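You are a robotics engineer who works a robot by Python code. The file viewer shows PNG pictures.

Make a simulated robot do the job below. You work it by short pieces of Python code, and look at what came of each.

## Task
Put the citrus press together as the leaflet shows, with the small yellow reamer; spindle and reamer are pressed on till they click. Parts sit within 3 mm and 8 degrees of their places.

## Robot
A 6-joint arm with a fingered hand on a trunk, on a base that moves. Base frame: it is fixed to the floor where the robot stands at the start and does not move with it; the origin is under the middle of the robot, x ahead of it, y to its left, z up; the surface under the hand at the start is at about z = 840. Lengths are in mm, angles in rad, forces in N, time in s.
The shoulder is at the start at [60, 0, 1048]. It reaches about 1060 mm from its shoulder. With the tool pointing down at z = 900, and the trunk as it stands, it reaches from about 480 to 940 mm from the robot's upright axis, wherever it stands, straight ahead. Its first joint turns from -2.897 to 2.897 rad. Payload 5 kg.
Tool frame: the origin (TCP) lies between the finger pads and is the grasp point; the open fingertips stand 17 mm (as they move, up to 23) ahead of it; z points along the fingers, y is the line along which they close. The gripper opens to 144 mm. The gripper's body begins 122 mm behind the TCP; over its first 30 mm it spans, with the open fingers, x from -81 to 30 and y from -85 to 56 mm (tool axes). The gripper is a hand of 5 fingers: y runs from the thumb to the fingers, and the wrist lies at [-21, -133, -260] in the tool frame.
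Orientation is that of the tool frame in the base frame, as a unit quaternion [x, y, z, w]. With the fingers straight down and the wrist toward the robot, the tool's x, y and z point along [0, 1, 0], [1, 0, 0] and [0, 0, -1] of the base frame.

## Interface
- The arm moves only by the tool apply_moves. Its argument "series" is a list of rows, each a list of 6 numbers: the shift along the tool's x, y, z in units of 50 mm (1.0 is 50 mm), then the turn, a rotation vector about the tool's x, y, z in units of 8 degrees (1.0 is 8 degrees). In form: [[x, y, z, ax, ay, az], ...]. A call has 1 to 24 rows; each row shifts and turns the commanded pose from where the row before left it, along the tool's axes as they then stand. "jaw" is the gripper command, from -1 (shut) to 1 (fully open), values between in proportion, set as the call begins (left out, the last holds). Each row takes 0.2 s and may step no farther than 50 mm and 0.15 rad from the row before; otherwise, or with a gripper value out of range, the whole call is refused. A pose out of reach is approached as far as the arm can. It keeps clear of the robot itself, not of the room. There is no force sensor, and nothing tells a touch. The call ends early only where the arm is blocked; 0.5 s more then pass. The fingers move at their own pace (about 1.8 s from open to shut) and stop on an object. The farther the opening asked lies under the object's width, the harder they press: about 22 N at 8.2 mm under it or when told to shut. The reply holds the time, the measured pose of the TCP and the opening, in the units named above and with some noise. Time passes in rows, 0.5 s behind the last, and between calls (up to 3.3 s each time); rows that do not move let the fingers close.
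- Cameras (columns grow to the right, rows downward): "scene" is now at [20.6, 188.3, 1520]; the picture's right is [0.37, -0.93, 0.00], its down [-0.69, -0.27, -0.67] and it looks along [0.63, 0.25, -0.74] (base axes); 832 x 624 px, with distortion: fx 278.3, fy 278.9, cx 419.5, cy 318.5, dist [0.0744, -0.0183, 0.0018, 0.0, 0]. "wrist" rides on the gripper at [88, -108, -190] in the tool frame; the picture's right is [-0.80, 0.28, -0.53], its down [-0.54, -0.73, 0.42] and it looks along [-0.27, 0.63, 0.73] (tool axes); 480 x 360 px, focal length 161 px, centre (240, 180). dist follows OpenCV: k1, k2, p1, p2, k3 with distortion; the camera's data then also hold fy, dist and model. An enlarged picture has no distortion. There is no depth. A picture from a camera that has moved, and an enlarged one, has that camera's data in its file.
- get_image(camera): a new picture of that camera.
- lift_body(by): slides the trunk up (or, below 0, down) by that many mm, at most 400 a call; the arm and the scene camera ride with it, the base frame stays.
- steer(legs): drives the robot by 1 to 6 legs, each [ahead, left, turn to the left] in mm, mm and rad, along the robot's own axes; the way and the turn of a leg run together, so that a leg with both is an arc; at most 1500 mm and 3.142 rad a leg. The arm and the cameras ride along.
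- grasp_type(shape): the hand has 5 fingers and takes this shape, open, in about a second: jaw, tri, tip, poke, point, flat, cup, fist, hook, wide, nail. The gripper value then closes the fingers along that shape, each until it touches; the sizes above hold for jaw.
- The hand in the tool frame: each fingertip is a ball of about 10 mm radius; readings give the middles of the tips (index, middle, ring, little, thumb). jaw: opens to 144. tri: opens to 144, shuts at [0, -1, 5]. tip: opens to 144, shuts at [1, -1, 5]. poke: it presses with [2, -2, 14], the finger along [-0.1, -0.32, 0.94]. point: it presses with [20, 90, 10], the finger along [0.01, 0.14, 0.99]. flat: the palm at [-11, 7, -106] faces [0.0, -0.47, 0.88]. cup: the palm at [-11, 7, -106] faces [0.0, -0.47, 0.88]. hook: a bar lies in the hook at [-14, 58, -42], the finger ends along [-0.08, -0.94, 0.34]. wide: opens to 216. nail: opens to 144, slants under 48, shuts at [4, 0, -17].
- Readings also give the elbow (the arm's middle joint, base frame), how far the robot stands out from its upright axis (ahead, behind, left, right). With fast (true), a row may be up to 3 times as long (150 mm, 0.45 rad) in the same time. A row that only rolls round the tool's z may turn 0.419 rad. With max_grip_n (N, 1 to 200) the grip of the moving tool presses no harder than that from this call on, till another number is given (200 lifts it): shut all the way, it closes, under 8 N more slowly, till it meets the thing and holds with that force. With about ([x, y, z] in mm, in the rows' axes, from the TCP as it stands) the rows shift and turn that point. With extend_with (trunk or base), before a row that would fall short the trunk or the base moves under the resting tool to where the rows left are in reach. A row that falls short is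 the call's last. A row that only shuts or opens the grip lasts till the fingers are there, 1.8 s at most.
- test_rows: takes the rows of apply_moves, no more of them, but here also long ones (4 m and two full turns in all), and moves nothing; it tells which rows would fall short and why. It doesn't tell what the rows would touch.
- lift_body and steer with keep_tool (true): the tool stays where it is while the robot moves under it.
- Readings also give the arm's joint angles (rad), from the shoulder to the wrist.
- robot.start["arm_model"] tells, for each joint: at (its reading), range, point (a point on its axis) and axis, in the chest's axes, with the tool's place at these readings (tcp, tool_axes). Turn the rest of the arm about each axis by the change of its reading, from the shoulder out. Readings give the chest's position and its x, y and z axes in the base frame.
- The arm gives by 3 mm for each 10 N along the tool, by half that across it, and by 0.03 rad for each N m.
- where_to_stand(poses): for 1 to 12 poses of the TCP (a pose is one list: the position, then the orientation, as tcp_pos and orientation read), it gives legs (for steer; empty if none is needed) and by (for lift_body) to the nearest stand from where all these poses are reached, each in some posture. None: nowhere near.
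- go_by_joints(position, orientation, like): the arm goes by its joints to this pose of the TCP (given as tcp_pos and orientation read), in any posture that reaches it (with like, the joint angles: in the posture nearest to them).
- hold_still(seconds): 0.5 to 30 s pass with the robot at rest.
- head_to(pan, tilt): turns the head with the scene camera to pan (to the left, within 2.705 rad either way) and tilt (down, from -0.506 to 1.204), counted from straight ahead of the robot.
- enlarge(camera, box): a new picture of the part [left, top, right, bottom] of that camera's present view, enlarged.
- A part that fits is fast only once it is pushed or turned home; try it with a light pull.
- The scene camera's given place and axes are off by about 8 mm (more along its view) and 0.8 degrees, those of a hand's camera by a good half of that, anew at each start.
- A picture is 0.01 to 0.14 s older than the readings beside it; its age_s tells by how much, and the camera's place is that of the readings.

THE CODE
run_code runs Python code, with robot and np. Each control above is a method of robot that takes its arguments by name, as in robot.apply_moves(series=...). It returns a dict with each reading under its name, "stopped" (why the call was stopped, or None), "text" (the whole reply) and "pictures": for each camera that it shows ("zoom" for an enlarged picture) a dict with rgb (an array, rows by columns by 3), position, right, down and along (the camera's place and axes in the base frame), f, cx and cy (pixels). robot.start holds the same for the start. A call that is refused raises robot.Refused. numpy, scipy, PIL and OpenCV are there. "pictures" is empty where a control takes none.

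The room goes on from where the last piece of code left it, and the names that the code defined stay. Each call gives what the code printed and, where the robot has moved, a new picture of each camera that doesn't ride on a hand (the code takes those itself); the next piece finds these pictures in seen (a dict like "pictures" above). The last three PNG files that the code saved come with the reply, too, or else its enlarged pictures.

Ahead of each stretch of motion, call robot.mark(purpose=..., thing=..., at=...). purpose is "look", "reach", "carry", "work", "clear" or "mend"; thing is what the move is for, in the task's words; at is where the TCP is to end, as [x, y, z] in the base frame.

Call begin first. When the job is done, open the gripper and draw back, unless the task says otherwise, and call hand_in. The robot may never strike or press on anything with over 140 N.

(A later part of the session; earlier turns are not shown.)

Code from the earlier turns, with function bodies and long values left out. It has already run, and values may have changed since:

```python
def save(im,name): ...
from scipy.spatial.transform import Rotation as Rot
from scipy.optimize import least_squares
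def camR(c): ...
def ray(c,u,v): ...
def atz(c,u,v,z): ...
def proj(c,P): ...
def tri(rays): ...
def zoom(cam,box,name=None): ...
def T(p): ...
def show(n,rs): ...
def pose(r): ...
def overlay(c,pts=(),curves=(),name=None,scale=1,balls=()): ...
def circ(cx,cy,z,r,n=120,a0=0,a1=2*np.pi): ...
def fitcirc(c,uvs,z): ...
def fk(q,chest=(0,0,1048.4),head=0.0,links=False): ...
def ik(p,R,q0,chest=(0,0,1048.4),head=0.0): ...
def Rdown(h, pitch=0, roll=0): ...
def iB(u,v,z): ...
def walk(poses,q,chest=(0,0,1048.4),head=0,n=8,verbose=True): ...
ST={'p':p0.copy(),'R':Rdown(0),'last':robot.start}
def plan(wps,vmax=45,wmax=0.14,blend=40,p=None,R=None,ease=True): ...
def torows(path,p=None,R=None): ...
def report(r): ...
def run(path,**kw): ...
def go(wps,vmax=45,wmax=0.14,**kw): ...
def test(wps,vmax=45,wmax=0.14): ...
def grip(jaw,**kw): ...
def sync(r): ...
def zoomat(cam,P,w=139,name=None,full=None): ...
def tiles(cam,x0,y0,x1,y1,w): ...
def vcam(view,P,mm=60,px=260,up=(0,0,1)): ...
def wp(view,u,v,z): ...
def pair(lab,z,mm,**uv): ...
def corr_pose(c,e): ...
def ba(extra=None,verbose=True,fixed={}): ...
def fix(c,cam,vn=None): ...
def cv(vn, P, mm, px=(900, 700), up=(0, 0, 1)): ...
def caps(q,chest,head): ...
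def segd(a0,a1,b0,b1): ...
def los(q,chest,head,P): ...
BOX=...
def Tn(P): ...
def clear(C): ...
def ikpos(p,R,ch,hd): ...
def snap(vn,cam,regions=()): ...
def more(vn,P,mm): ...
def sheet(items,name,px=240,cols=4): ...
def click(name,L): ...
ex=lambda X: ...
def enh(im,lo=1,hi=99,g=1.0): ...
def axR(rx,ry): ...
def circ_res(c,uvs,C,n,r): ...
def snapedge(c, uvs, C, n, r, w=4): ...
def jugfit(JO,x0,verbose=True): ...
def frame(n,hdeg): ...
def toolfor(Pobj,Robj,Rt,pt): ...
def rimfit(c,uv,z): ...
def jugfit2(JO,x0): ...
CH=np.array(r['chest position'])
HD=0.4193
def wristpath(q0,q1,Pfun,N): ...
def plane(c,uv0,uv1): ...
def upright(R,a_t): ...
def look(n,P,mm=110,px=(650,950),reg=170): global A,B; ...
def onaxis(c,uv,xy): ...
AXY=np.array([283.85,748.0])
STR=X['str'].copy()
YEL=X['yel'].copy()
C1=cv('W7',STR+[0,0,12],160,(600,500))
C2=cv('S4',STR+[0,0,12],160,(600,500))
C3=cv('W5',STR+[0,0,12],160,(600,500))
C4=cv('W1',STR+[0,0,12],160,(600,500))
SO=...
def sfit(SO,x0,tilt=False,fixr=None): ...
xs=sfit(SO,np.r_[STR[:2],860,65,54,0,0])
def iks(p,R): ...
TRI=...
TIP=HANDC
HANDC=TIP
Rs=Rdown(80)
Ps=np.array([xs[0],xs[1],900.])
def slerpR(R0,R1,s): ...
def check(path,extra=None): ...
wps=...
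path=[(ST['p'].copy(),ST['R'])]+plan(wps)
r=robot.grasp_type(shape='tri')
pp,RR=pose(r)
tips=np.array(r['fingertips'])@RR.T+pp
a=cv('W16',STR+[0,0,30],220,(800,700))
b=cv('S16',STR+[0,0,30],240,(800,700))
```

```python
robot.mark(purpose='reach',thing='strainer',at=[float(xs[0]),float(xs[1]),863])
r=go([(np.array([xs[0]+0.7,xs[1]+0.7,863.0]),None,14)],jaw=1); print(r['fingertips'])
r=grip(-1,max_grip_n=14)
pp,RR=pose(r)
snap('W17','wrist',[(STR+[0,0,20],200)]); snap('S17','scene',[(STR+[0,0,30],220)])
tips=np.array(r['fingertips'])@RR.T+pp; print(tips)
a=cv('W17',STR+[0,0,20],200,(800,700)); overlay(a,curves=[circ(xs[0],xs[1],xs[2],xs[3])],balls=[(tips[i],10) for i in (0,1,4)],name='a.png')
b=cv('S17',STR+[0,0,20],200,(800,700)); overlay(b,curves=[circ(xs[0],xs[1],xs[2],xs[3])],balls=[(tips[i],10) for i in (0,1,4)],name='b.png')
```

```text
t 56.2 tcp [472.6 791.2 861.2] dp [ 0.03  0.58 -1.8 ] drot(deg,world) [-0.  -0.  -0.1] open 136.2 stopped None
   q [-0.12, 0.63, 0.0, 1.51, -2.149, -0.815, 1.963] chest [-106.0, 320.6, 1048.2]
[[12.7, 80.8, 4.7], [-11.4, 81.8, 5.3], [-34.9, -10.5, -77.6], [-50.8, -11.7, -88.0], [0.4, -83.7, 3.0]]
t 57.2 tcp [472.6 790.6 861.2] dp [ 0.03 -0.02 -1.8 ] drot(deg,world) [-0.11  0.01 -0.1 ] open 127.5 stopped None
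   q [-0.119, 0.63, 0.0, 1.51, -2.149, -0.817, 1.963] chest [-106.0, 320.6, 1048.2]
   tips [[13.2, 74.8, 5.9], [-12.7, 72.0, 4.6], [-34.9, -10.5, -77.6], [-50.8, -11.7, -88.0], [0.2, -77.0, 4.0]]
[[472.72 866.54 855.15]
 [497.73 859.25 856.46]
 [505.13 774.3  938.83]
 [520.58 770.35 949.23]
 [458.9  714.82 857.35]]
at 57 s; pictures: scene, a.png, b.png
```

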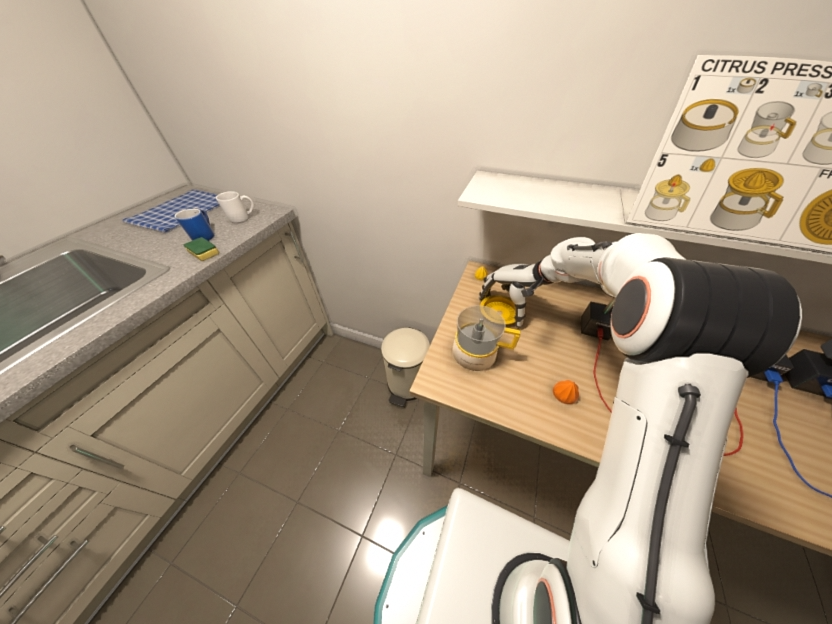

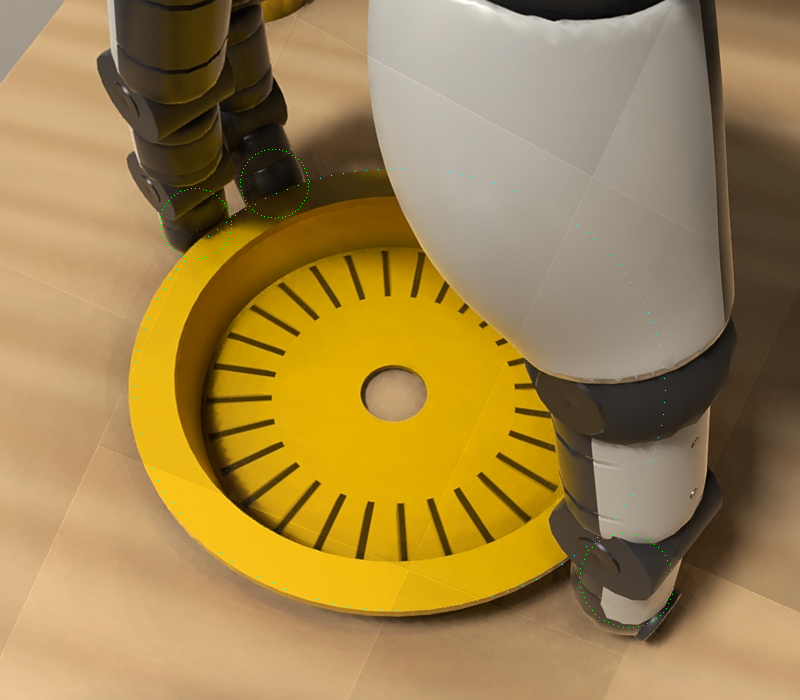

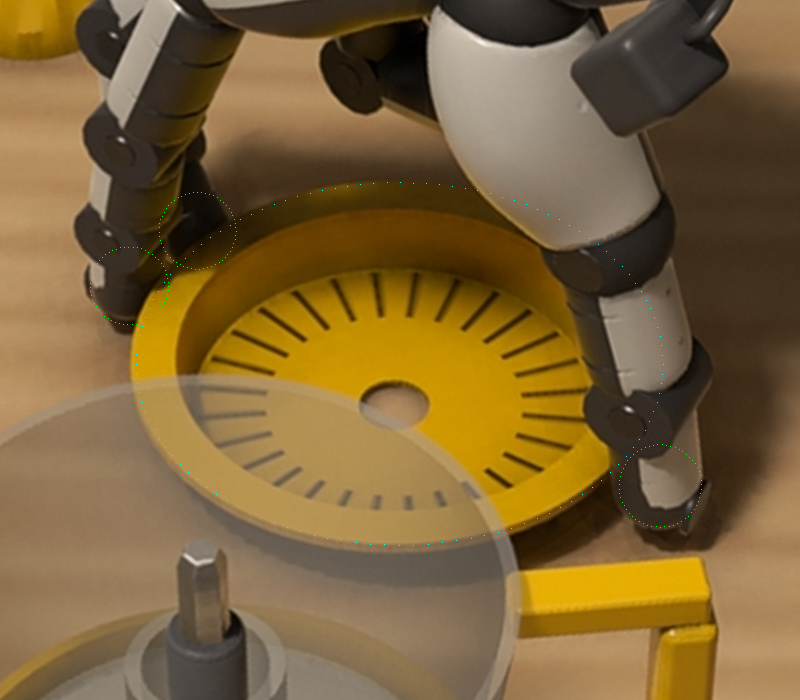

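```python
HANDC=TRI; BOX['press']=((503,505,840),(627,629,976)); BOX['spind']=((559,562,900),(570,573,988))
Ph=np.r_[AXY+[0.5,0],1021.]
wps=[(ST['p']+[0,0,25],None,14),(iB(712,505,985),None,35),(iB(668,520,1027),None,35),(Ph+[0,0,3],Rdown(80),35),(Ph,None,10)]
path=plan(wps)
def disc(p_,R_):
    a=circ(p_[0],p_[1],p_[2]-3,66,24); b=circ(p_[0],p_[1],p_[2]-23,54,24)
    return 'DISC',clear([(u,v,0) for u,v in zip(a,b)]+[(b[i],b[i+12],0) for i in range(12)])
check(path,disc)
```

```text
[754. 529. 867.] [-0.12  0.63  0.    1.5  -2.16 -0.83  1.98] 0.0 {'shelf': (47, 2)} ('DISC', {})
[754. 529. 880.] [-0.12  0.61  0.    1.49 -2.17 -0.85  2.01] 0.0 {'shelf': (45, 2)} ('DISC', {})
[748. 526. 901.] [-0.11  0.57  0.    1.5  -2.18 -0.88  2.04] 0.0 {'shelf': (43, 3)} ('DISC', {'press': (55, 14)})
[736. 519. 930.] [-0.1   0.5   0.    1.53 -2.19 -0.92  2.08] 0.0 {'shelf': (45, 3)} ('DISC', {'press': (43, 14)})
[722. 511. 961.] [-0.09  0.44  0.    1.56 -2.2  -0.97  2.13] 0.0 {'shelf': (36, 6)} ('DISC', {'press': (29, 14)})
[705. 509. 989.] [-0.09  0.36  0.    1.59 -2.21 -1.01  2.17] 0.0 {'shelf': (30, 6), 'press': (59, 8)} ('DISC', {'press': (16, 14), 'handle': (59, 14)})
[ 682.  515. 1013.] [-0.11  0.29  0.    1.64 -2.23 -1.03  2.22] 0.0 {'shelf': (34, 6), 'press': (54, 8), 'handle': (56, 8)} ('DISC', {'press': (13, 14), 'handle': (50, 14), 'spind': (59, 12)})
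[ 655.  526. 1025.] [-0.14  0.21  0.    1.71 -2.24 -1.01  2.24] 0.0 {'shelf': (56, 6), 'press': (52, 8), 'handle': (45, 8)} ('DISC', {'press': (26, 10), 'handle': (38, 14), 'spind': (39, 12)})
[ 624.  540. 1026.] [-0.17  0.13  0.    1.8  -2.26 -0.97  2.25] 0.0 {'press': (43, 8), 'handle': (38, 8)} ('DISC', {'press': (26, 8), 'handle': (32, 16), 'spind': (15, 12)})
[ 592.  554. 1025.] [-0.22  0.05  0.    1.9  -2.28 -0.93  2.27] 0.0 {'press': (34, 10), 'handle': (40, 8)} ('DISC', {'press': (25, 5), 'handle': (31, 18), 'spind': (13, 24)})
[ 570.  565. 1023.] [-0.25  0.    0.    1.96 -2.29 -0.9   2.29] 0.0 {'press': (30, 8), 'handle': (48, 8)} ('DISC', {'press': (23, 0), 'handle': (29, 20), 'spind': (11, 24)})
[ 565.  567. 1021.] [-0.26 -0.01  0.    1.98 -2.3  -0.89  2.29] 0.0 {'press': (28, 8), 'handle': (50, 8)} ('DISC', {'press': (22, 0), 'handle': (28, 20), 'spind': (10, 24)})
12 max step 34.45518664765447 2.7594920272999103e-17
every row is in reach
fingertips at the last pose, as now bent (base frame): [[284.0, 825.0, 1014.0], [308.0, 817.0, 1015.0], [316.0, 733.0, 1098.0], [331.0, 728.0, 1108.0], [270.0, 673.0, 1016.0]]
at 57 s; pictures: scene
```

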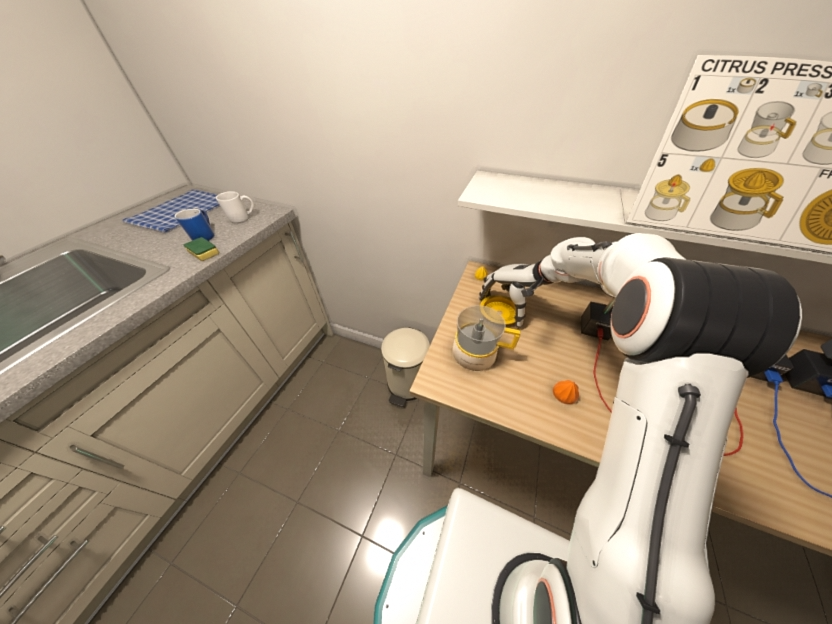

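```python
robot.mark(purpose='carry',thing='strainer',at=Ph.round().tolist())
r=go([(ST['p']+[0,0,22],None,14),(iB(738,517,930),None,30)]); print(r['fingertips'])
pp,RR=pose(r)
snap('W18','wrist',[(pp,200)]); snap('S18','scene',[(pp,220)])
A=cv('W18',pp+[0,0,-5],170,(800,700)); B=cv('S18',pp+[0,0,-5],170,(800,700))
overlay(A,curves=[circ(pp[0]-1,pp[1],pp[2]-0.2,xs[3])],name='a.png'); overlay(B,curves=[circ(pp[0]-1,pp[1],pp[2]-0.2,xs[3])],name='b.png')
```

```text
t 58.7 tcp [462.8 773.7 927.8] dp [-0.05  0.59 -2.2 ] drot(deg,world) [-0.  -0.  -0.1] open 127.6 stopped None
   q [-0.103, 0.504, 0.0, 1.529, -2.194, -0.918, 2.082] chest [-106.0, 320.5, 1048.2]
[[11.3, 72.9, 6.5], [-12.9, 71.6, 6.4], [-35.5, -6.7, -91.8], [-52.5, -7.5, -100.4], [-0.2, -72.8, 5.2]]
at 59 s; pictures: scene, a.png, b.png
```

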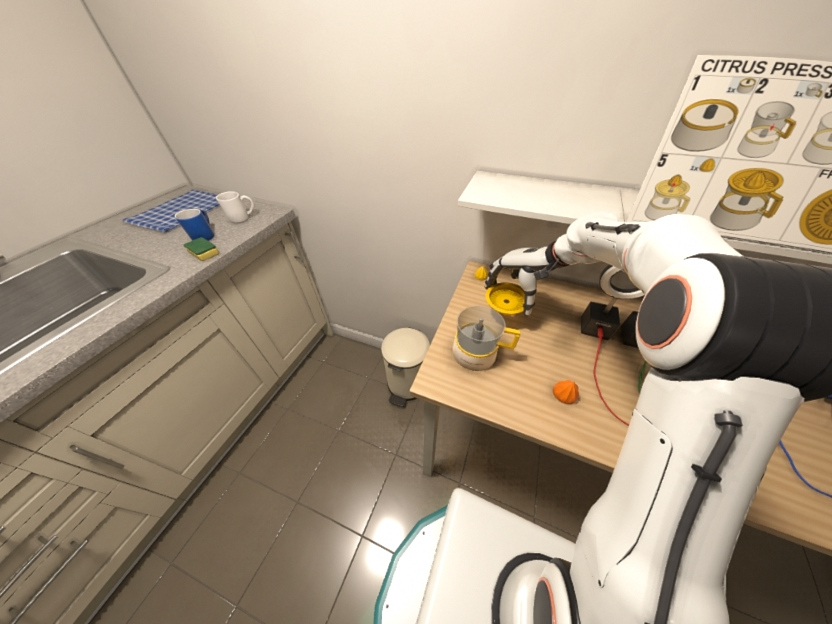

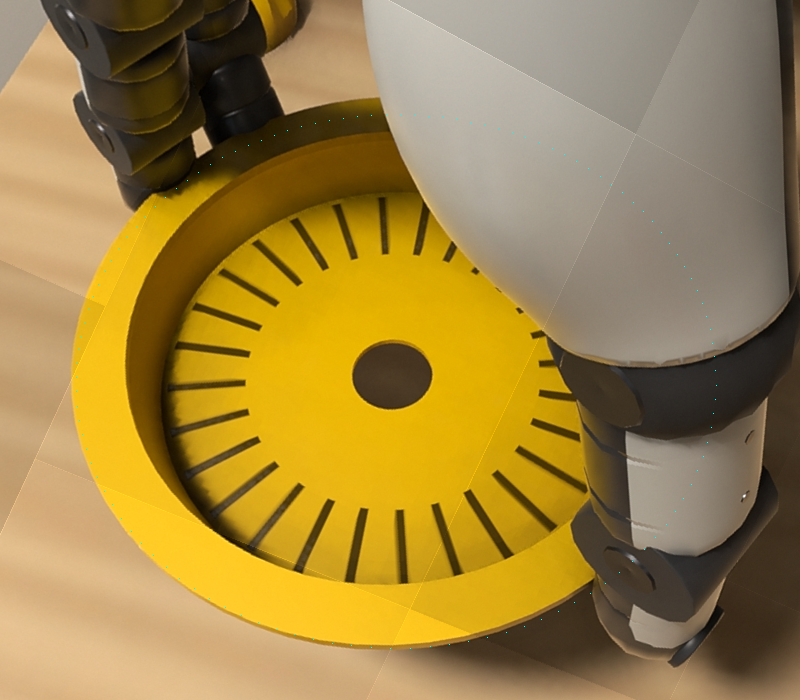

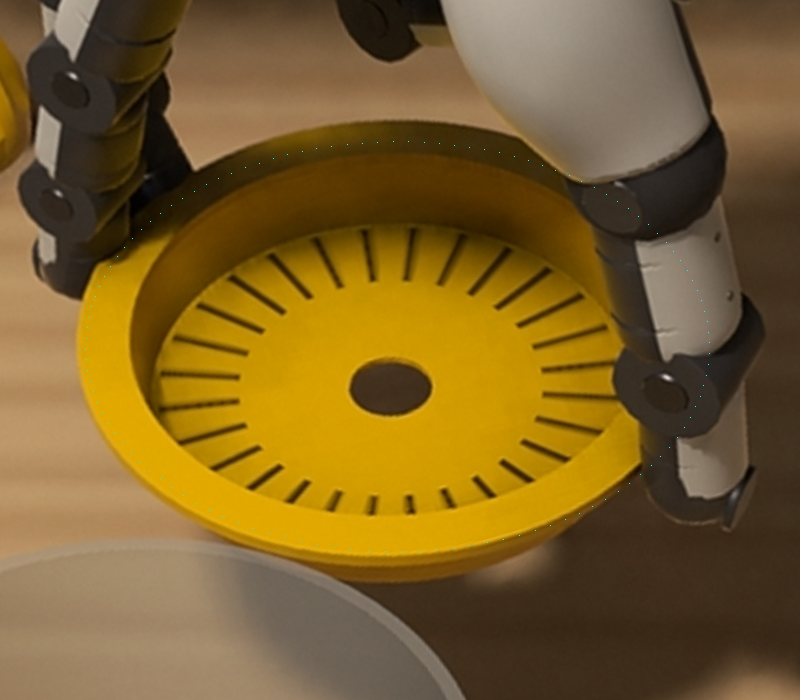

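```python
def sfit2(SO,x0):
    def D(x):
        n=axR(x[3],x[4])[:,2]; return n,{'o':(x[:3],65.88),'i':(x[:3],54.76),'h':(x[:3]-n*18.25,x[5])}
    def f(x,SO):
        n,d=D(x); return np.concatenate([circ_res(c,uv,d[k][0],n,d[k][1]) for c,k,uv in SO])
    s=least_squares(f,x0,args=(SO,),loss='soft_l1',f_scale=.3); n,d=D(s.x)
    S2=[(c,k,snapedge(c,uv,d[k][0],n,d[k][1],3)) for c,k,uv in SO]
    s=least_squares(f,s.x,args=(S2,),loss='soft_l1',f_scale=.3); n,d=D(s.x)
    print(s.x[:3],'hole',d['h'][0],'r',round(s.x[5],1),'tilt',np.degrees(s.x[3:5]),'rms',np.sqrt(np.mean(s.fun**2))); return s.x,n
SO=[(A,'o',[(360,99),(290,114),(120,235),(72,370),(100,490),(170,577),(290,634),(400,645)]),(A,'i',[(370,135),(250,168),(160,255),(126,375),(160,480),(260,556),(390,584),(520,558)]),(A,'h',[(392,340),(352,375),(432,375),(392,409)]),
    (B,'o',[(395,120),(280,137),(500,133),(77,345),(110,440),(200,512),(385,556)]),(B,'i',[(395,151),(260,178),(160,255),(131,340),(180,437),(390,515),(540,480)]),(B,'h',[(391,357),(349,387),(432,387),(391,416)])]
x2,n2=sfit2(SO,np.r_[pp,0,0,9])
st_p=RR.T@(x2[:3]-pp); st_n=RR.T@n2; print(st_p,np.round(st_n,3).tolist())
Rst=upright(Rdown(80),st_n); Ph=np.r_[AXY,1017.]-Rst@st_p; print(Ph)
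wps=[(iB(712,503,990),slerpR(ST['R'],Rst,.7),35),(iB(668,520,1029),Rst,35),(Ph+[0,0,6],None,35),(Ph,None,10)]
r=go(wps); print(r['fingertips'])
pp,RR=pose(r); P=np.r_[AXY,995.]
snap('W19','wrist',[(P,210)]); snap('S19','scene',[(P,230)])
A=cv('W19',P,170,(850,850)); B=cv('S19',P,170,(850,850)); save(A['rgb'],'a.png'); save(B['rgb'],'b.png')
```

```text
[461.38 775.58 929.8 ] hole [462.54 775.56 911.59] r 8.7 tilt [-0.07 -3.64] rms 0.24355778660098779
[ 1.72  1.6  -2.  ] [0.063, -0.01, -0.998]
[ 285.14  746.12 1014.91]
t 61.1 tcp [ 284.6  747.7 1015.7] dp [-0.54  1.58  0.79] drot(deg,world) [-0.31  0.06  0.14] open 127.5 stopped None
   q [-0.234, 0.03, 0.0, 1.946, -2.243, -0.953, 2.302] chest [-106.5, 320.1, 1047.3]
[[11.3, 72.9, 6.5], [-12.9, 71.6, 6.4], [-35.5, -5.7, -93.1], [-51.9, -8.5, -101.0], [-0.2, -72.8, 5.2]]
at 61 s; pictures: scene, a.png, b.png
```

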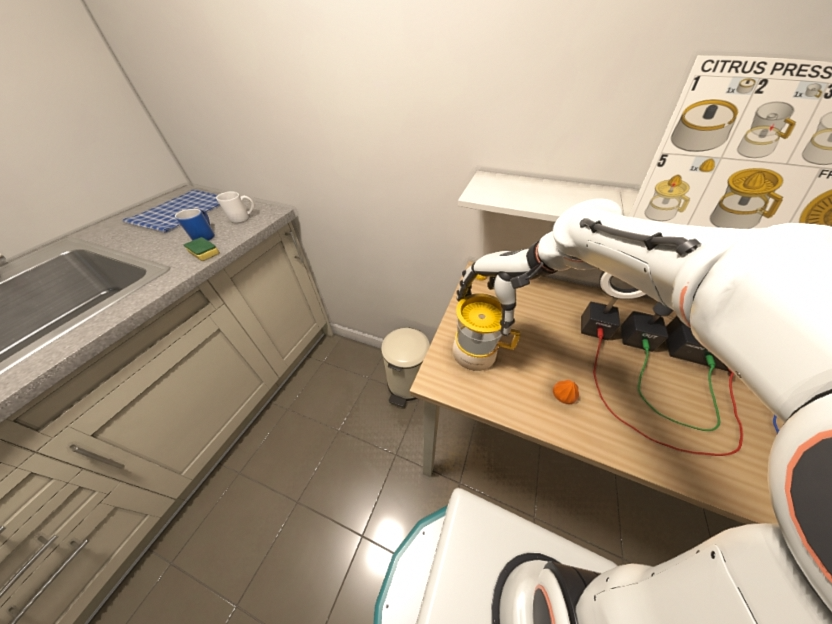

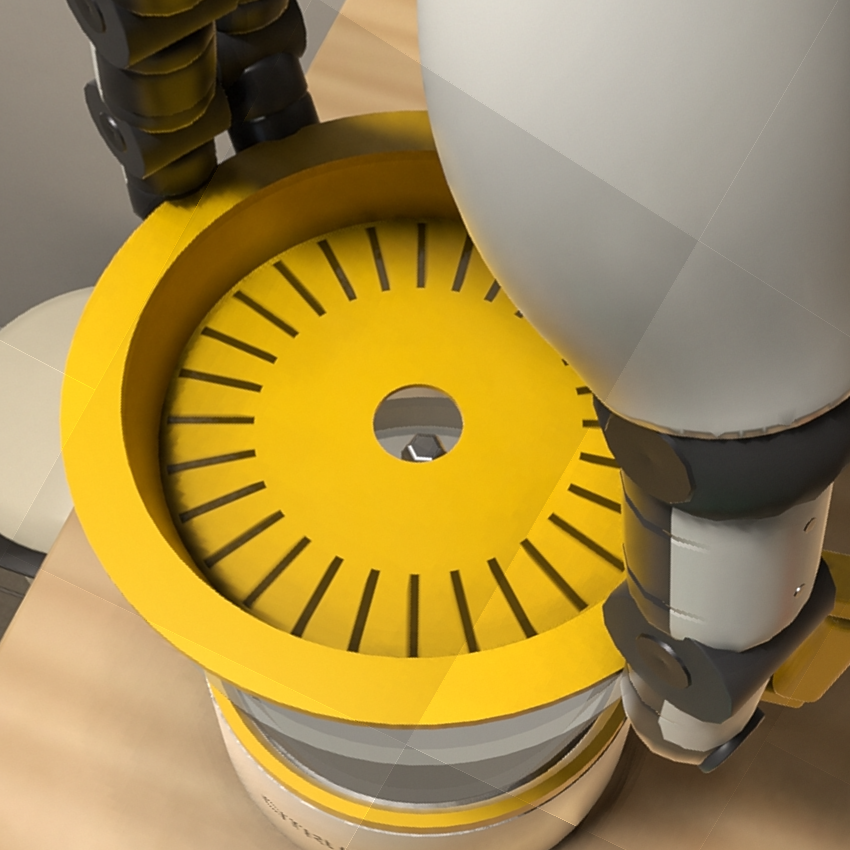

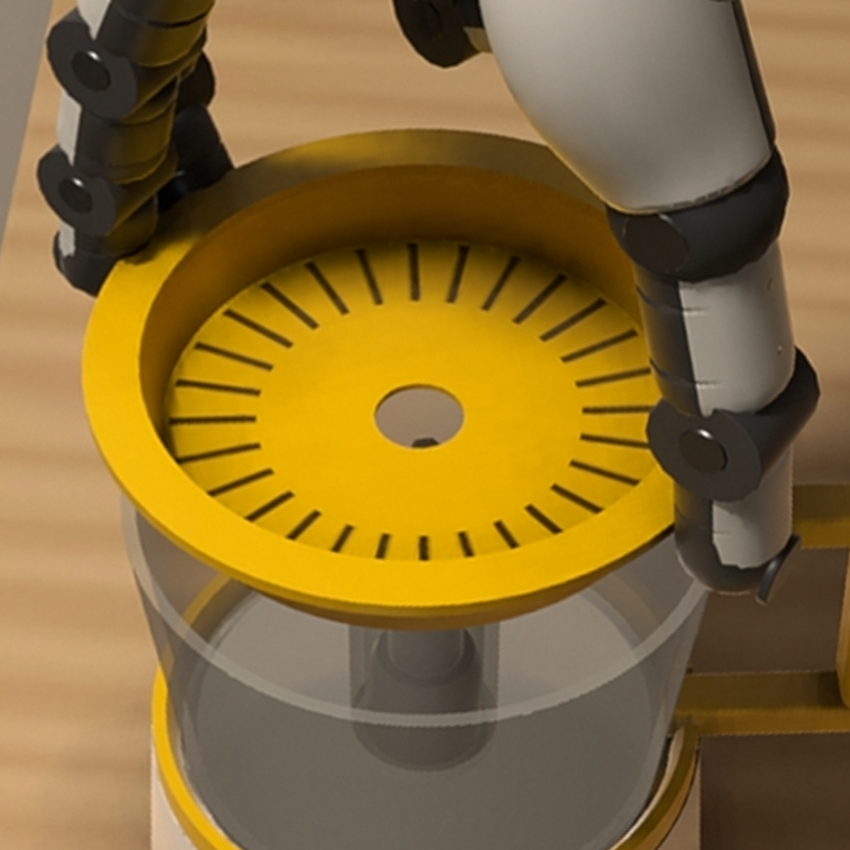

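```python
SO=[(A,'o',[(400,111),(320,124),(125,243),(61,420),(90,545),(170,648),(300,713),(415,725)]),(A,'i',[(410,151),(280,181),(165,280),(121,415),(160,540),(270,628),(415,658),(560,622)]),(A,'h',[(418,384),(373,423),(463,423),(418,462)]),
    (B,'o',[(425,128),(290,150),(530,143),(81,375),(115,470),(220,560),(420,606)]),(B,'i',[(425,164),(270,197),(170,280),(139,370),(190,474),(420,561),(590,520)]),(B,'h',[(420,383),(374,415),(465,415),(420,447)])]
x3,n3=sfit2(SO,np.r_[pp+RR@st_p,0,0,9])
print('spindle top by wrist',atz(A,423.5,445,987.0),atz(A,423.5,445,986),'scene',atz(B,425.5,448,987))
print('hole by wrist',atz(A,418,423,x3[2]-18.25),'scene',atz(B,419.5,415,x3[2]-18.25))
C=cv('S16',np.r_[AXY,987],30,(400,400)); C2=cv('W19',np.r_[AXY,987],30,(400,400)); C3=cv('W15',np.r_[AXY,987],30,(400,400))
save(np.concatenate([C['rgb'],C2['rgb'],C3['rgb']],1),'a.png')
```

```text
[ 281.86  748.   1017.09] hole [282.02 747.72 998.84] r 8.8 tilt [-0.88 -0.51] rms 0.3425055633422709
spindle top by wrist [283.51 747.96 987.  ] [283.91 748.34 986.  ] scene [284.97 748.38 987.  ]
hole by wrist [281.62 747.63 998.84] scene [282.41 748.35 998.84]
at 61 s; pictures: a.png
```

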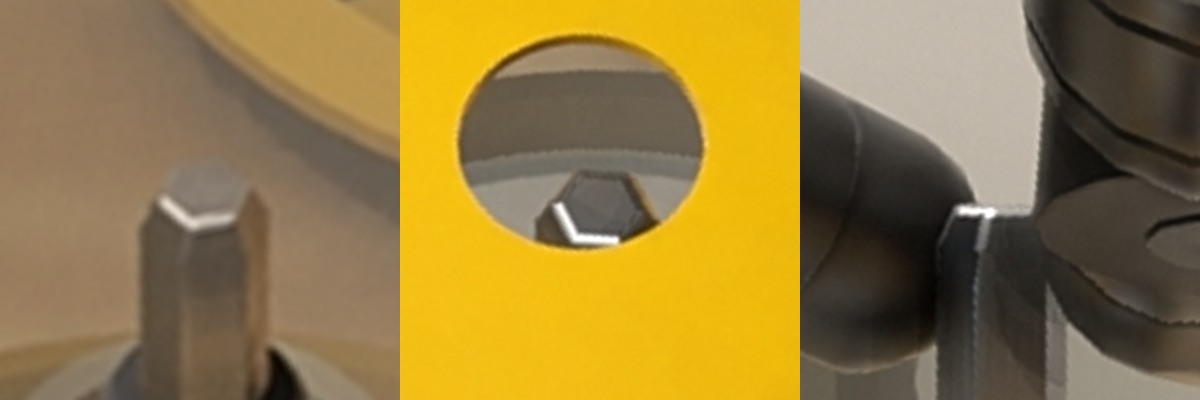

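```python
Rn=Rot.from_rotvec(np.radians([0.6,0.35,0])).as_matrix()@ST['R']
p1=ST['p']+[2.1,0.3,0]
robot.mark(purpose='carry',thing='strainer',at=(p1+[0,0,-40]).round().tolist())
r=go([(p1+[0,0,-6],Rn,6),(p1+[0,0,-28],None,8)])
pp,RR=pose(r); P=np.r_[AXY,972.]
snap('W20','wrist',[(P,210)]); snap('S20','scene',[(P,200)])
A=cv('W20',P,50,(500,500)); B=cv('S20',P,50,(500,500)); save(np.concatenate([A['rgb'],B['rgb']],1),'a.png')
save(cv('S20',P,190,(800,700))['rgb'],'b.png')
```

```text
t 62.8 tcp [286.9 747.1 985.5] dp [-0.34  0.68 -1.41] drot(deg,world) [-0.21 -0.24  0.23] open 127.7 stopped None
   q [-0.225, 0.061, 0.0, 1.99, -2.197, -0.887, 2.197] chest [-106.5, 320.1, 1047.3]
at 63 s; pictures: scene, a.png, b.png
```

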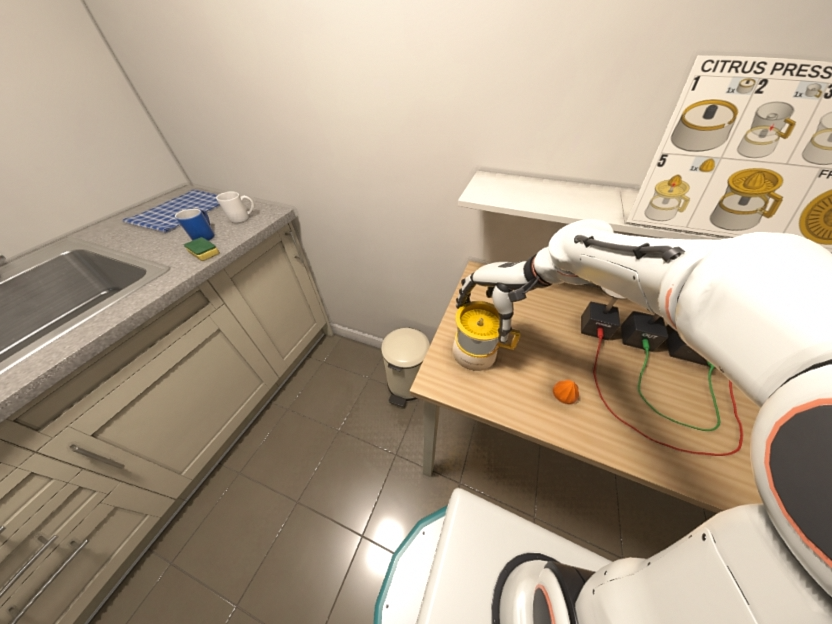

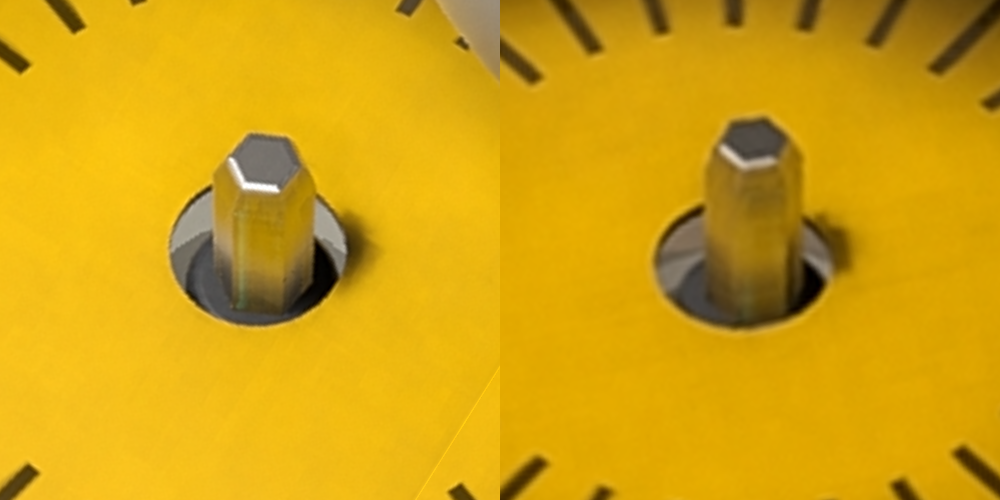

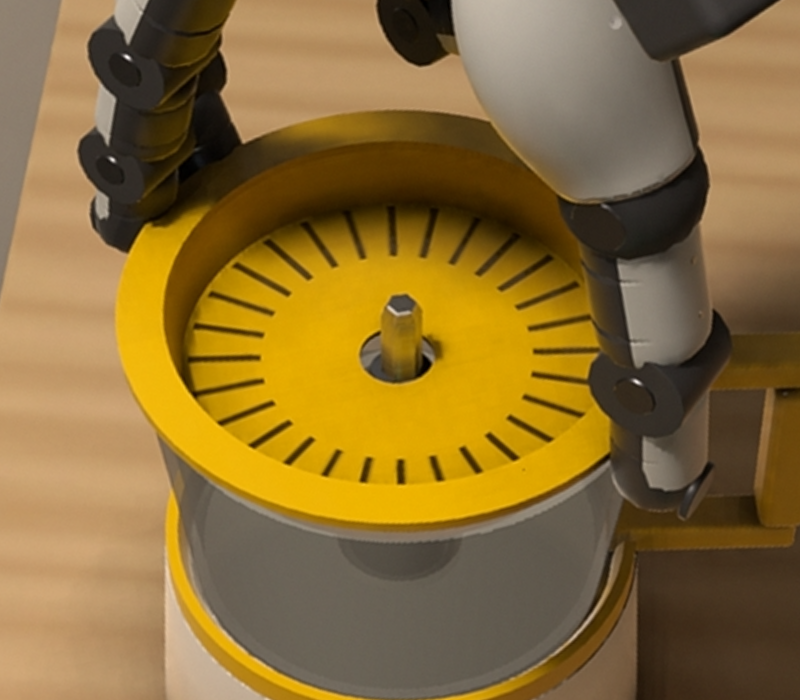

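```python
p1=ST['p']+[-0.1,-1.1,0]
r=go([(p1+[0,0,-2],None,2.5),(p1+[0,0,-10.7],None,3.5)]); print(r['fingertips'])
pp,RR=pose(r); P=np.r_[AXY,970.]
snap('W21','wrist',[(P,210),(YEL+[0,0,-20],80)]); snap('S21','scene',[(P,200)])
A=cv('W21',P,50,(500,500)); B=cv('S21',P,50,(500,500)); save(np.concatenate([A['rgb'],B['rgb']],1),'a.png')
A=cv('W21',P,170,(800,750));B=cv('S21',P,170,(800,750)); save(A['rgb'],'b.png'); save(B['rgb'],'c.png')
```

```text
t 64.0 tcp [286.1 746.3 976.5] dp [-1.04  0.98  0.29] drot(deg,world) [-0.19 -0.01  0.12] open 127.4 stopped None
   q [-0.222, 0.07, 0.0, 2.002, -2.187, -0.871, 2.171] chest [-106.7, 320.1, 1047.4]
[[12.5, 74.4, 5.5], [-12.7, 70.7, 7.1], [-35.5, -5.7, -93.1], [-51.9, -8.5, -101.0], [-0.2, -72.8, 5.2]]
at 64 s; pictures: scene, a.png, b.png, c.png
```

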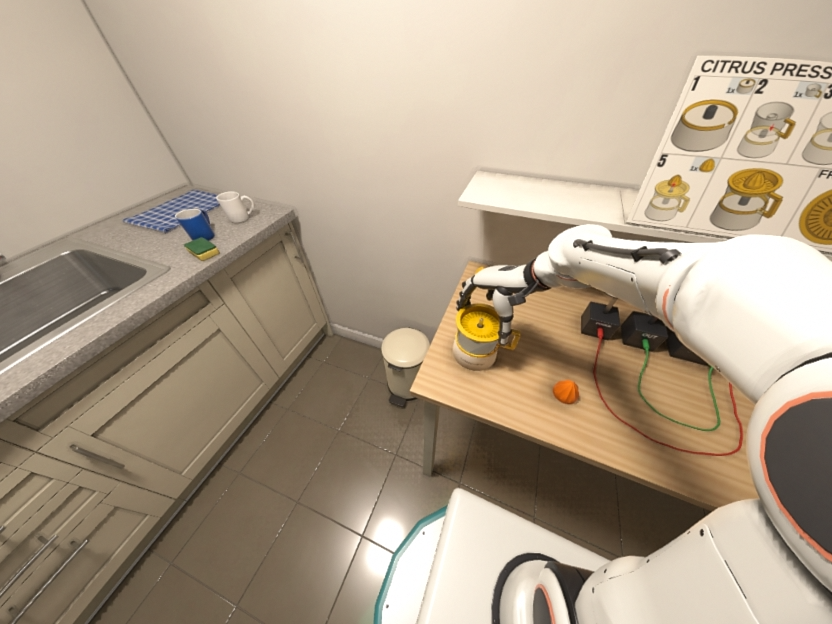

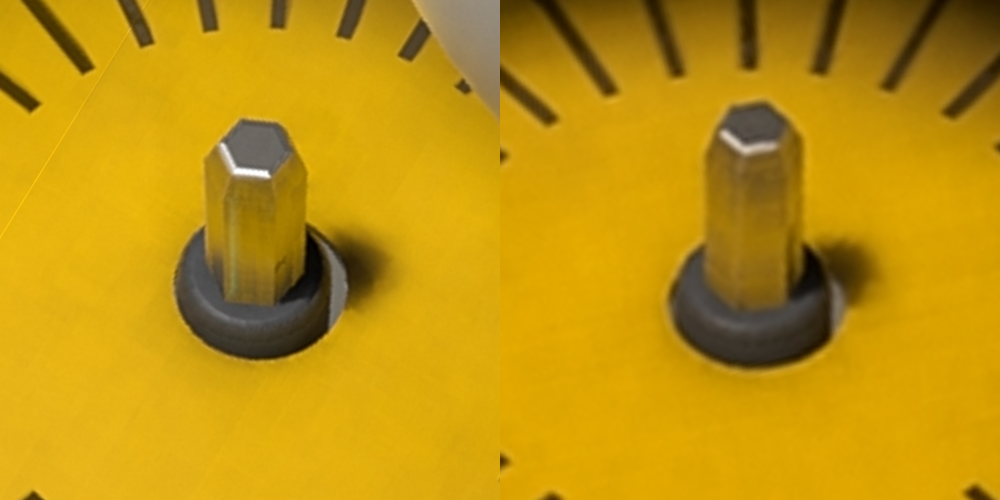

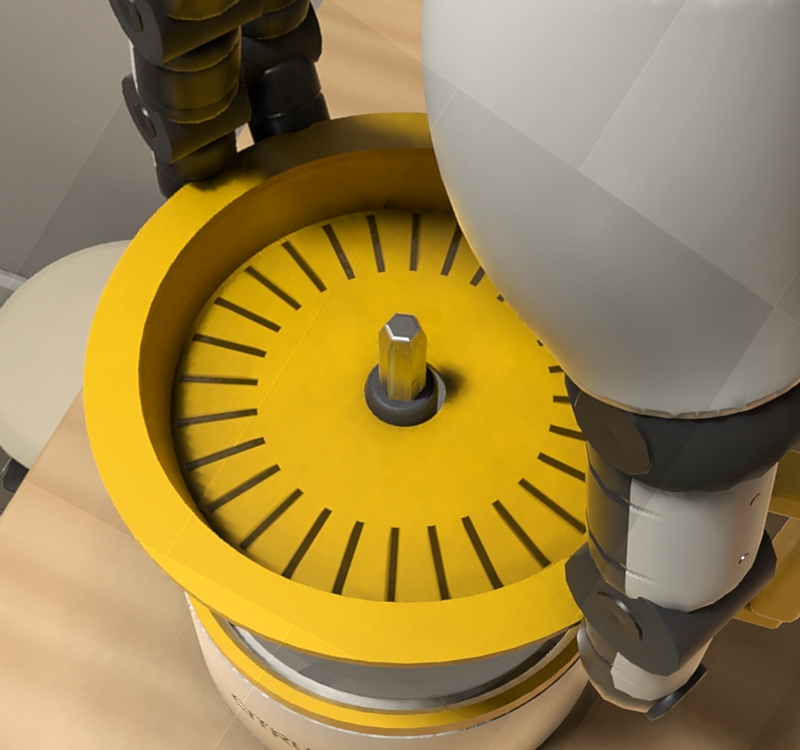

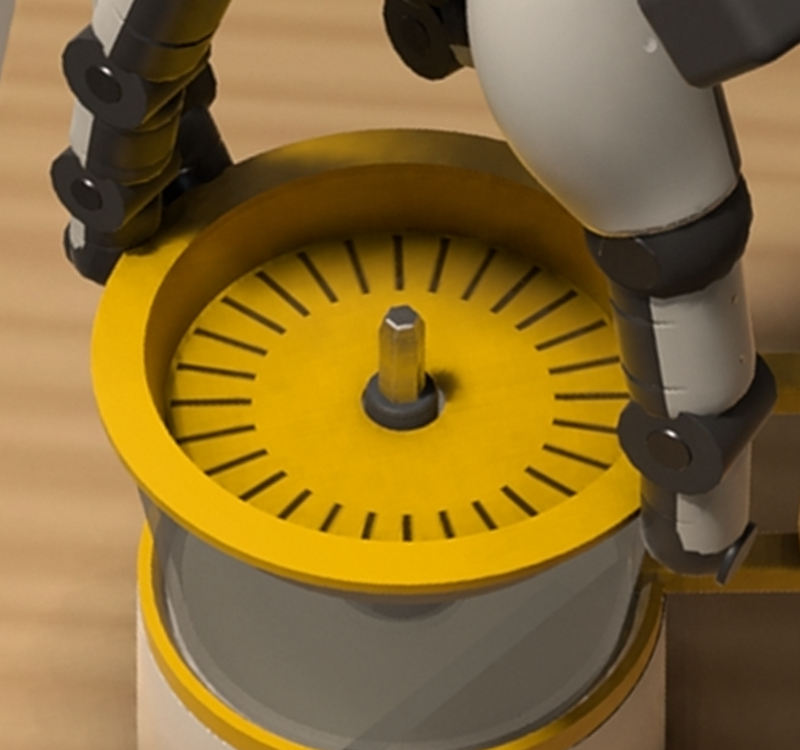

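```python
SO=[(A,'o',[(400,112),(330,122),(135,240),(84,385),(110,500),(185,595),(300,652),(405,663)]),(A,'i',[(400,148),(280,176),(175,265),(139,385),(175,495),(275,575),(400,601),(540,568)]),
    (B,'o',[(400,128),(280,147),(490,138),(91,360),(122,452),(220,538),(400,586)]),(B,'i',[(400,163),(260,193),(170,275),(144,355),(190,455),(400,542),(570,500)]),(B,'h',[(403,431),(361,402),(444,400)])]
x4,n4=sfit2(SO,np.r_[pp+RR@st_p,0,0,8.8])
HANDC=TIP
for h,ro in ((90,-30),(100,-30),(100,-40),(110,-35),(85,-25),(70,-25),(60,-25),(0,20),(-10,20),(0,30)):
    for q in iks([*YEL[:2],857],Rdown(h,0,ro)): print('ream',h,ro,q,clear(caps(q,CH,HD)))
```

```text
[285.6  748.16 978.39] hole [285.61 748.24 960.14] r 8.9 tilt [ 0.24 -0.03] rms 0.17206522263969065
ream 90 -30 [-0.32  0.97  0.    1.   -2.57 -0.48  1.91] {'shelf': (12, 2), 'wall': (38, 13)}
ream 90 -30 [-0.32  0.97  0.    1.    0.33  0.48 -1.47] {'shelf': (12, 2), 'wall': (38, 13)}
ream 100 -30 [-0.28  1.    0.    0.95 -2.31 -0.63  1.61] {'shelf': (6, 2), 'wall': (44, 13)}
ream 100 -30 [-0.28  1.    0.    0.95  0.51  0.63 -1.86] {'shelf': (6, 2), 'wall': (44, 13)}
ream 100 -40 [-0.31  0.91  0.    1.17 -2.09 -0.35  1.14] {'shelf': (43, 2), 'wall': (58, 10)}
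ream 100 -40 [-0.31  0.91  0.    1.17  0.88  0.35 -2.17] {'shelf': (43, 2), 'wall': (58, 10)}
ream 110 -35 [-0.25  0.99  0.    1.   -2.08 -0.68  1.24] {'shelf': (15, 2), 'wall': (59, 13)}
ream 110 -35 [-0.25  0.99  0.    1.    0.71  0.68 -2.25] {'shelf': (15, 2), 'wall': (59, 13)}
ream 85 -25 [-0.32  1.01  0.    0.91 -2.66 -0.58  2.16] {'shelf': (0, 2), 'wall': (28, 13)}
ream 85 -25 [-0.32  1.01  0.    0.91  0.19  0.58 -1.28] {'shelf': (-1, 2), 'wall': (28, 13)}
ream 70 -25 [-0.38  1.01  0.    0.9  -0.27  0.55 -0.62] {'shelf': (5, 2), 'wall': (23, 13)}
ream 60 -25 [-0.42  1.05  0.    0.84 -0.56  0.64 -0.26] {'shelf': (7, 2), 'wall': (21, 13)}
ream 0 20 [-0.37  0.97  0.    0.99 -0.63  0.62  1.07] {'shelf': (16, 2), 'wall': (19, 9)}
ream 0 20 [-0.37  0.97  0.    0.99  2.83 -0.62 -1.75] {'shelf': (16, 2), 'wall': (19, 9)}
ream -10 20 [-0.41  1.    0.    0.95 -0.83  0.76  1.32] {'shelf': (19, 2), 'wall': (26, 9)}
ream -10 20 [-0.41  1.    0.    0.95  2.71 -0.76 -1.43] {'shelf': (19, 2), 'wall': (26, 9)}
ream 0 30 [-0.32  0.91  0.    1.17 -0.5   0.33  1.19] {'shelf': (44, 2), 'wall': (23, 9)}
ream 0 30 [-0.32  0.91  0.    1.17  2.81 -0.33 -1.79] {'shelf': (44, 2), 'wall': (23, 9)}
at 64 s; pictures: none, as the robot has not moved
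```

```python
BOX['press']=((498,501,840),(631,633,979))
Rr=Rdown(112,0,-38); YG=np.r_[YEL[:2],856.5]; Pr=YG-Rr@np.array([0.5,-1,5.0]); print(Pr,T(Pr))
HANDC=[((-21,-133,-260),(-21,-76,-184),38),((5,-60,-170),(5,32,-108),25),((-55,-60,-170),(-58,25,-112),24),((0,-50,-130),(0,-56,-70),25),((0,-56,-70),(0,-50,4),13),((8,35,-105),(3,70,-55),14),((3,70,-55),(0,50,5),12),((88,-108,-190),(88,-108,-190),22),((80,-112,-200),(0,-110,-225),12),((-12,50,-70),(-60,40,-80),14)]
Pup=ST['p']+[0,0,45]
wps=[(Pup,None,20),(iB(690,590,1015),slerpR(ST['R'],Rr,0.8)),(iB(800,615,950),Rr),(Pr+iB(-25,-2,32),None,30)]
path=[(ST['p'].copy(),ST['R'])]*2+plan(wps)
check(path)
```

```text
[578.69 953.37 860.75] [917.31 634.31 860.75]
[566. 563. 976.] [-0.22  0.07  0.    2.   -2.18 -0.87  2.16] 0.0 {'press': (-13, 8), 'handle': (13, 8), 'spind': (27, 10)} 
[566. 563. 976.] [-0.22  0.07  0.    2.   -2.18 -0.87  2.16] 0.0 {'press': (-13, 8), 'handle': (13, 8), 'spind': (27, 10)} 
[566. 563. 982.] [-0.22  0.07  0.    2.   -2.19 -0.88  2.18] 0.0 {'press': (-13, 8), 'handle': (15, 8), 'spind': (27, 10)} 
[566. 563. 999.] [-0.22  0.05  0.    1.97 -2.2  -0.92  2.23] 0.0 {'press': (3, 10), 'handle': (23, 8), 'spind': (28, 10)} 
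[ 570.  564. 1016.] [-0.22  0.04  0.    1.94 -2.22 -0.95  2.26] 0.0 {'press': (19, 8), 'handle': (34, 8), 'spind': (35, 8)} 
[ 587.  568. 1020.] [-0.23  0.05  0.    1.92 -2.23 -0.91  2.17] 0.0 {'press': (23, 8), 'handle': (34, 8), 'spind': (33, 8)} 
[ 610.  573. 1019.] [-0.25  0.07  0.    1.9  -2.23 -0.85  2.02] 0.0 {'press': (20, 8), 'handle': (33, 8), 'spind': (33, 8)} 
[ 633.  578. 1018.] [-0.26  0.1   0.    1.88 -2.22 -0.78  1.85] 0.0 {'press': (19, 8), 'handle': (44, 8), 'spind': (47, 8)} 
[ 656.  583. 1017.] [-0.27  0.13  0.    1.87 -2.19 -0.72  1.67] 0.0 {'press': (21, 8)} 
[ 680.  588. 1015.] [-0.27  0.16  0.    1.85 -2.13 -0.67  1.46] 0.0 {'press': (38, 8)} 
[ 710.  595. 1003.] [-0.27  0.23  0.    1.81 -2.06 -0.63  1.28] 0.0 {} 
[747. 603. 981.] [-0.27  0.34  0.    1.73 -1.99 -0.6   1.13] 0.0 {'shelf': (52, 6)} 
[783. 611. 960.] [-0.27  0.45  0.    1.64 -1.92 -0.59  1.  ] 0.0 {'shelf': (45, 6), 'press': (57, 11)} 
[814. 618. 941.] [-0.26  0.55  0.    1.54 -1.9  -0.59  0.95] 0.0 {'shelf': (38, 6), 'press': (36, 11), 'handle': (57, 11)} 
[839. 622. 926.] [-0.26  0.64  0.    1.44 -1.92 -0.6   0.97] 0.0 {'shelf': (36, 3), 'press': (24, 11)} 
[863. 627. 911.] [-0.26  0.72  0.    1.34 -1.94 -0.61  1.  ] 0.0 {'shelf': (27, 3), 'press': (28, 11)} 
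[885. 631. 898.] [-0.26  0.8   0.    1.24 -1.97 -0.62  1.04] 0.0 {'shelf': (14, 2), 'press': (42, 11)} 
[892. 632. 893.] [-0.25  0.83  0.    1.2  -1.98 -0.63  1.06] 0.0 {'shelf': (11, 2), 'press': (49, 11)} 
18 max step 43.257579255098385 0.1368048041969509
every row is in reach
fingertips at the last pose, as now bent (base frame): [[523.0, 1008.0, 879.0], [542.0, 1013.0, 895.0], [530.0, 925.0, 986.0], [539.0, 927.0, 1003.0], [586.0, 875.0, 888.0]]
at 64 s; pictures: scene
```

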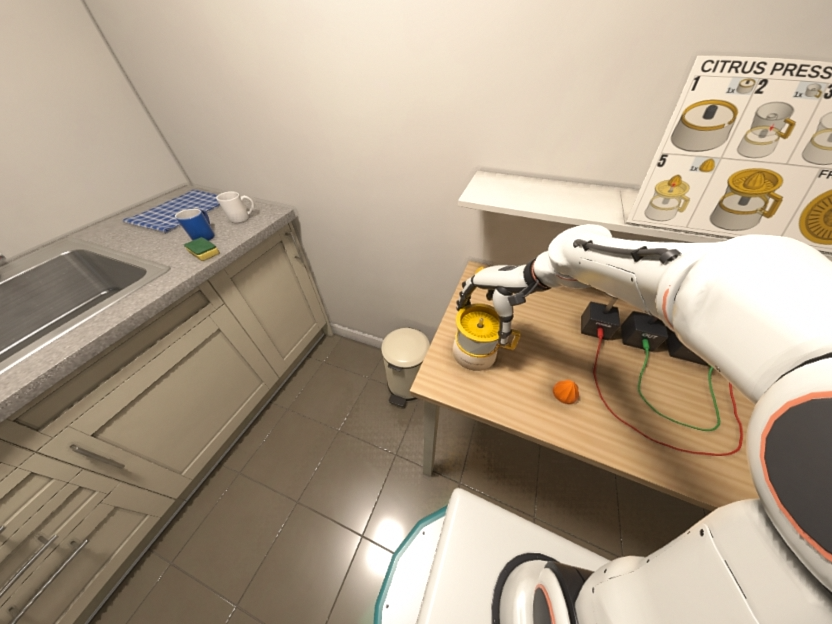

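```python
Pup=ST['p']+[0,0,48]
robot.mark(purpose='clear',thing='strainer',at=Pup.round().tolist())
path=[(ST['p'].copy(),ST['R'])]*2+plan([(Pup,None,20)])
r=run(path,jaw=1)
r=robot.grasp_type(shape='tip'); report(r)
P=np.r_[AXY,970.]
snap('W22','wrist',[(P,210)]); snap('S22','scene',[(P,200)])
A=cv('W22',P,170,(700,650));B=cv('S22',P,170,(700,650)); save(np.concatenate([A['rgb'],B['rgb']],1),'a.png')
Rr=Rdown(115,0,-42); Pr=YG-Rr@np.array([0.5,-1,5.0]); print(Pr,T(Pr))
wps=[(iB(690,595,1018),slerpR(ST['R'],Rr,0.8)),(iB(800,622,955),Rr),(Pr+iB(-32,0,22),None,30)]
path=plan(wps); check(path)
```

```text
t 70.5 tcp [ 287.5  746.  1022.3] dp [ 0.36  0.68 -1.91] drot(deg,world) [-0.21 -0.12  0.  ] open 138.4 stopped None
   q [-0.222, 0.024, 0.0, 1.936, -2.227, -0.974, 2.3] chest [-106.5, 320.1, 1047.3]
t 71.4 tcp [ 287.1  746.3 1022.6] dp [-0.04  0.98 -1.61] drot(deg,world) [-0.21 -0.12  0.  ] open 131.6 stopped None
   q [-0.222, 0.023, 0.0, 1.936, -2.227, -0.974, 2.3] chest [-106.5, 320.1, 1047.3]
[578.44 953.1  860.55] [916.96 634.16 860.55]
[ 573.  565. 1024.] [-0.22  0.03  0.    1.93 -2.23 -0.96  2.26] 0.0 {'press': (27, 8), 'handle': (40, 8), 'spind': (38, 8)} 
[ 592.  570. 1023.] [-0.24  0.05  0.    1.92 -2.23 -0.89  2.12] 0.0 {'press': (25, 8), 'handle': (36, 8), 'spind': (33, 8)} 
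[ 614.  575. 1022.] [-0.26  0.07  0.    1.91 -2.22 -0.82  1.96] 0.0 {'press': (23, 8), 'handle': (37, 8), 'spind': (35, 8)} 
[ 635.  581. 1021.] [-0.27  0.09  0.    1.9  -2.2  -0.76  1.78] 0.0 {'press': (21, 8), 'handle': (49, 8), 'spind': (50, 8)} 
[ 657.  586. 1020.] [-0.27  0.11  0.    1.89 -2.15 -0.7   1.57] 0.0 {'press': (24, 8)} 
[ 679.  592. 1018.] [-0.28  0.14  0.    1.88 -2.07 -0.65  1.35] 0.0 {'press': (40, 8)} 
[ 708.  599. 1007.] [-0.28  0.21  0.    1.84 -1.97 -0.61  1.13] 0.0 {} 
[745. 609. 986.] [-0.27  0.32  0.    1.77 -1.88 -0.59  0.96] 0.0 {'shelf': (58, 6)} 
[783. 618. 965.] [-0.27  0.44  0.    1.67 -1.8  -0.58  0.81] 0.0 {'shelf': (50, 6), 'press': (50, 11), 'handle': (59, 11)} 
[812. 624. 944.] [-0.26  0.54  0.    1.59 -1.76 -0.58  0.74] 0.0 {'shelf': (46, 6), 'press': (25, 11), 'handle': (47, 11), 'spind': (59, 11)} 
[835. 627. 925.] [-0.26  0.62  0.    1.5  -1.76 -0.58  0.73] 0.0 {'shelf': (47, 6), 'press': (9, 11), 'handle': (51, 11)} 
[858. 630. 906.] [-0.26  0.7   0.    1.41 -1.76 -0.59  0.74] 0.0 {'shelf': (46, 3), 'press': (15, 11)} 
[878. 633. 889.] [-0.25  0.78  0.    1.33 -1.78 -0.6   0.76] 0.0 {'shelf': (37, 2), 'press': (33, 11)} 
[885. 634. 883.] [-0.25  0.81  0.    1.29 -1.79 -0.6   0.77] 0.0 {'shelf': (36, 2), 'press': (41, 11)} 
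14 max step 44.01641579721047 0.13934282584910146
every row is in reach
fingertips at the last pose, as now bent (base frame): [[516.0, 1015.0, 878.0], [520.0, 922.0, 936.0], [528.0, 920.0, 964.0], [535.0, 921.0, 982.0], [585.0, 866.0, 879.0]]
at 71 s; pictures: scene, a.png
```

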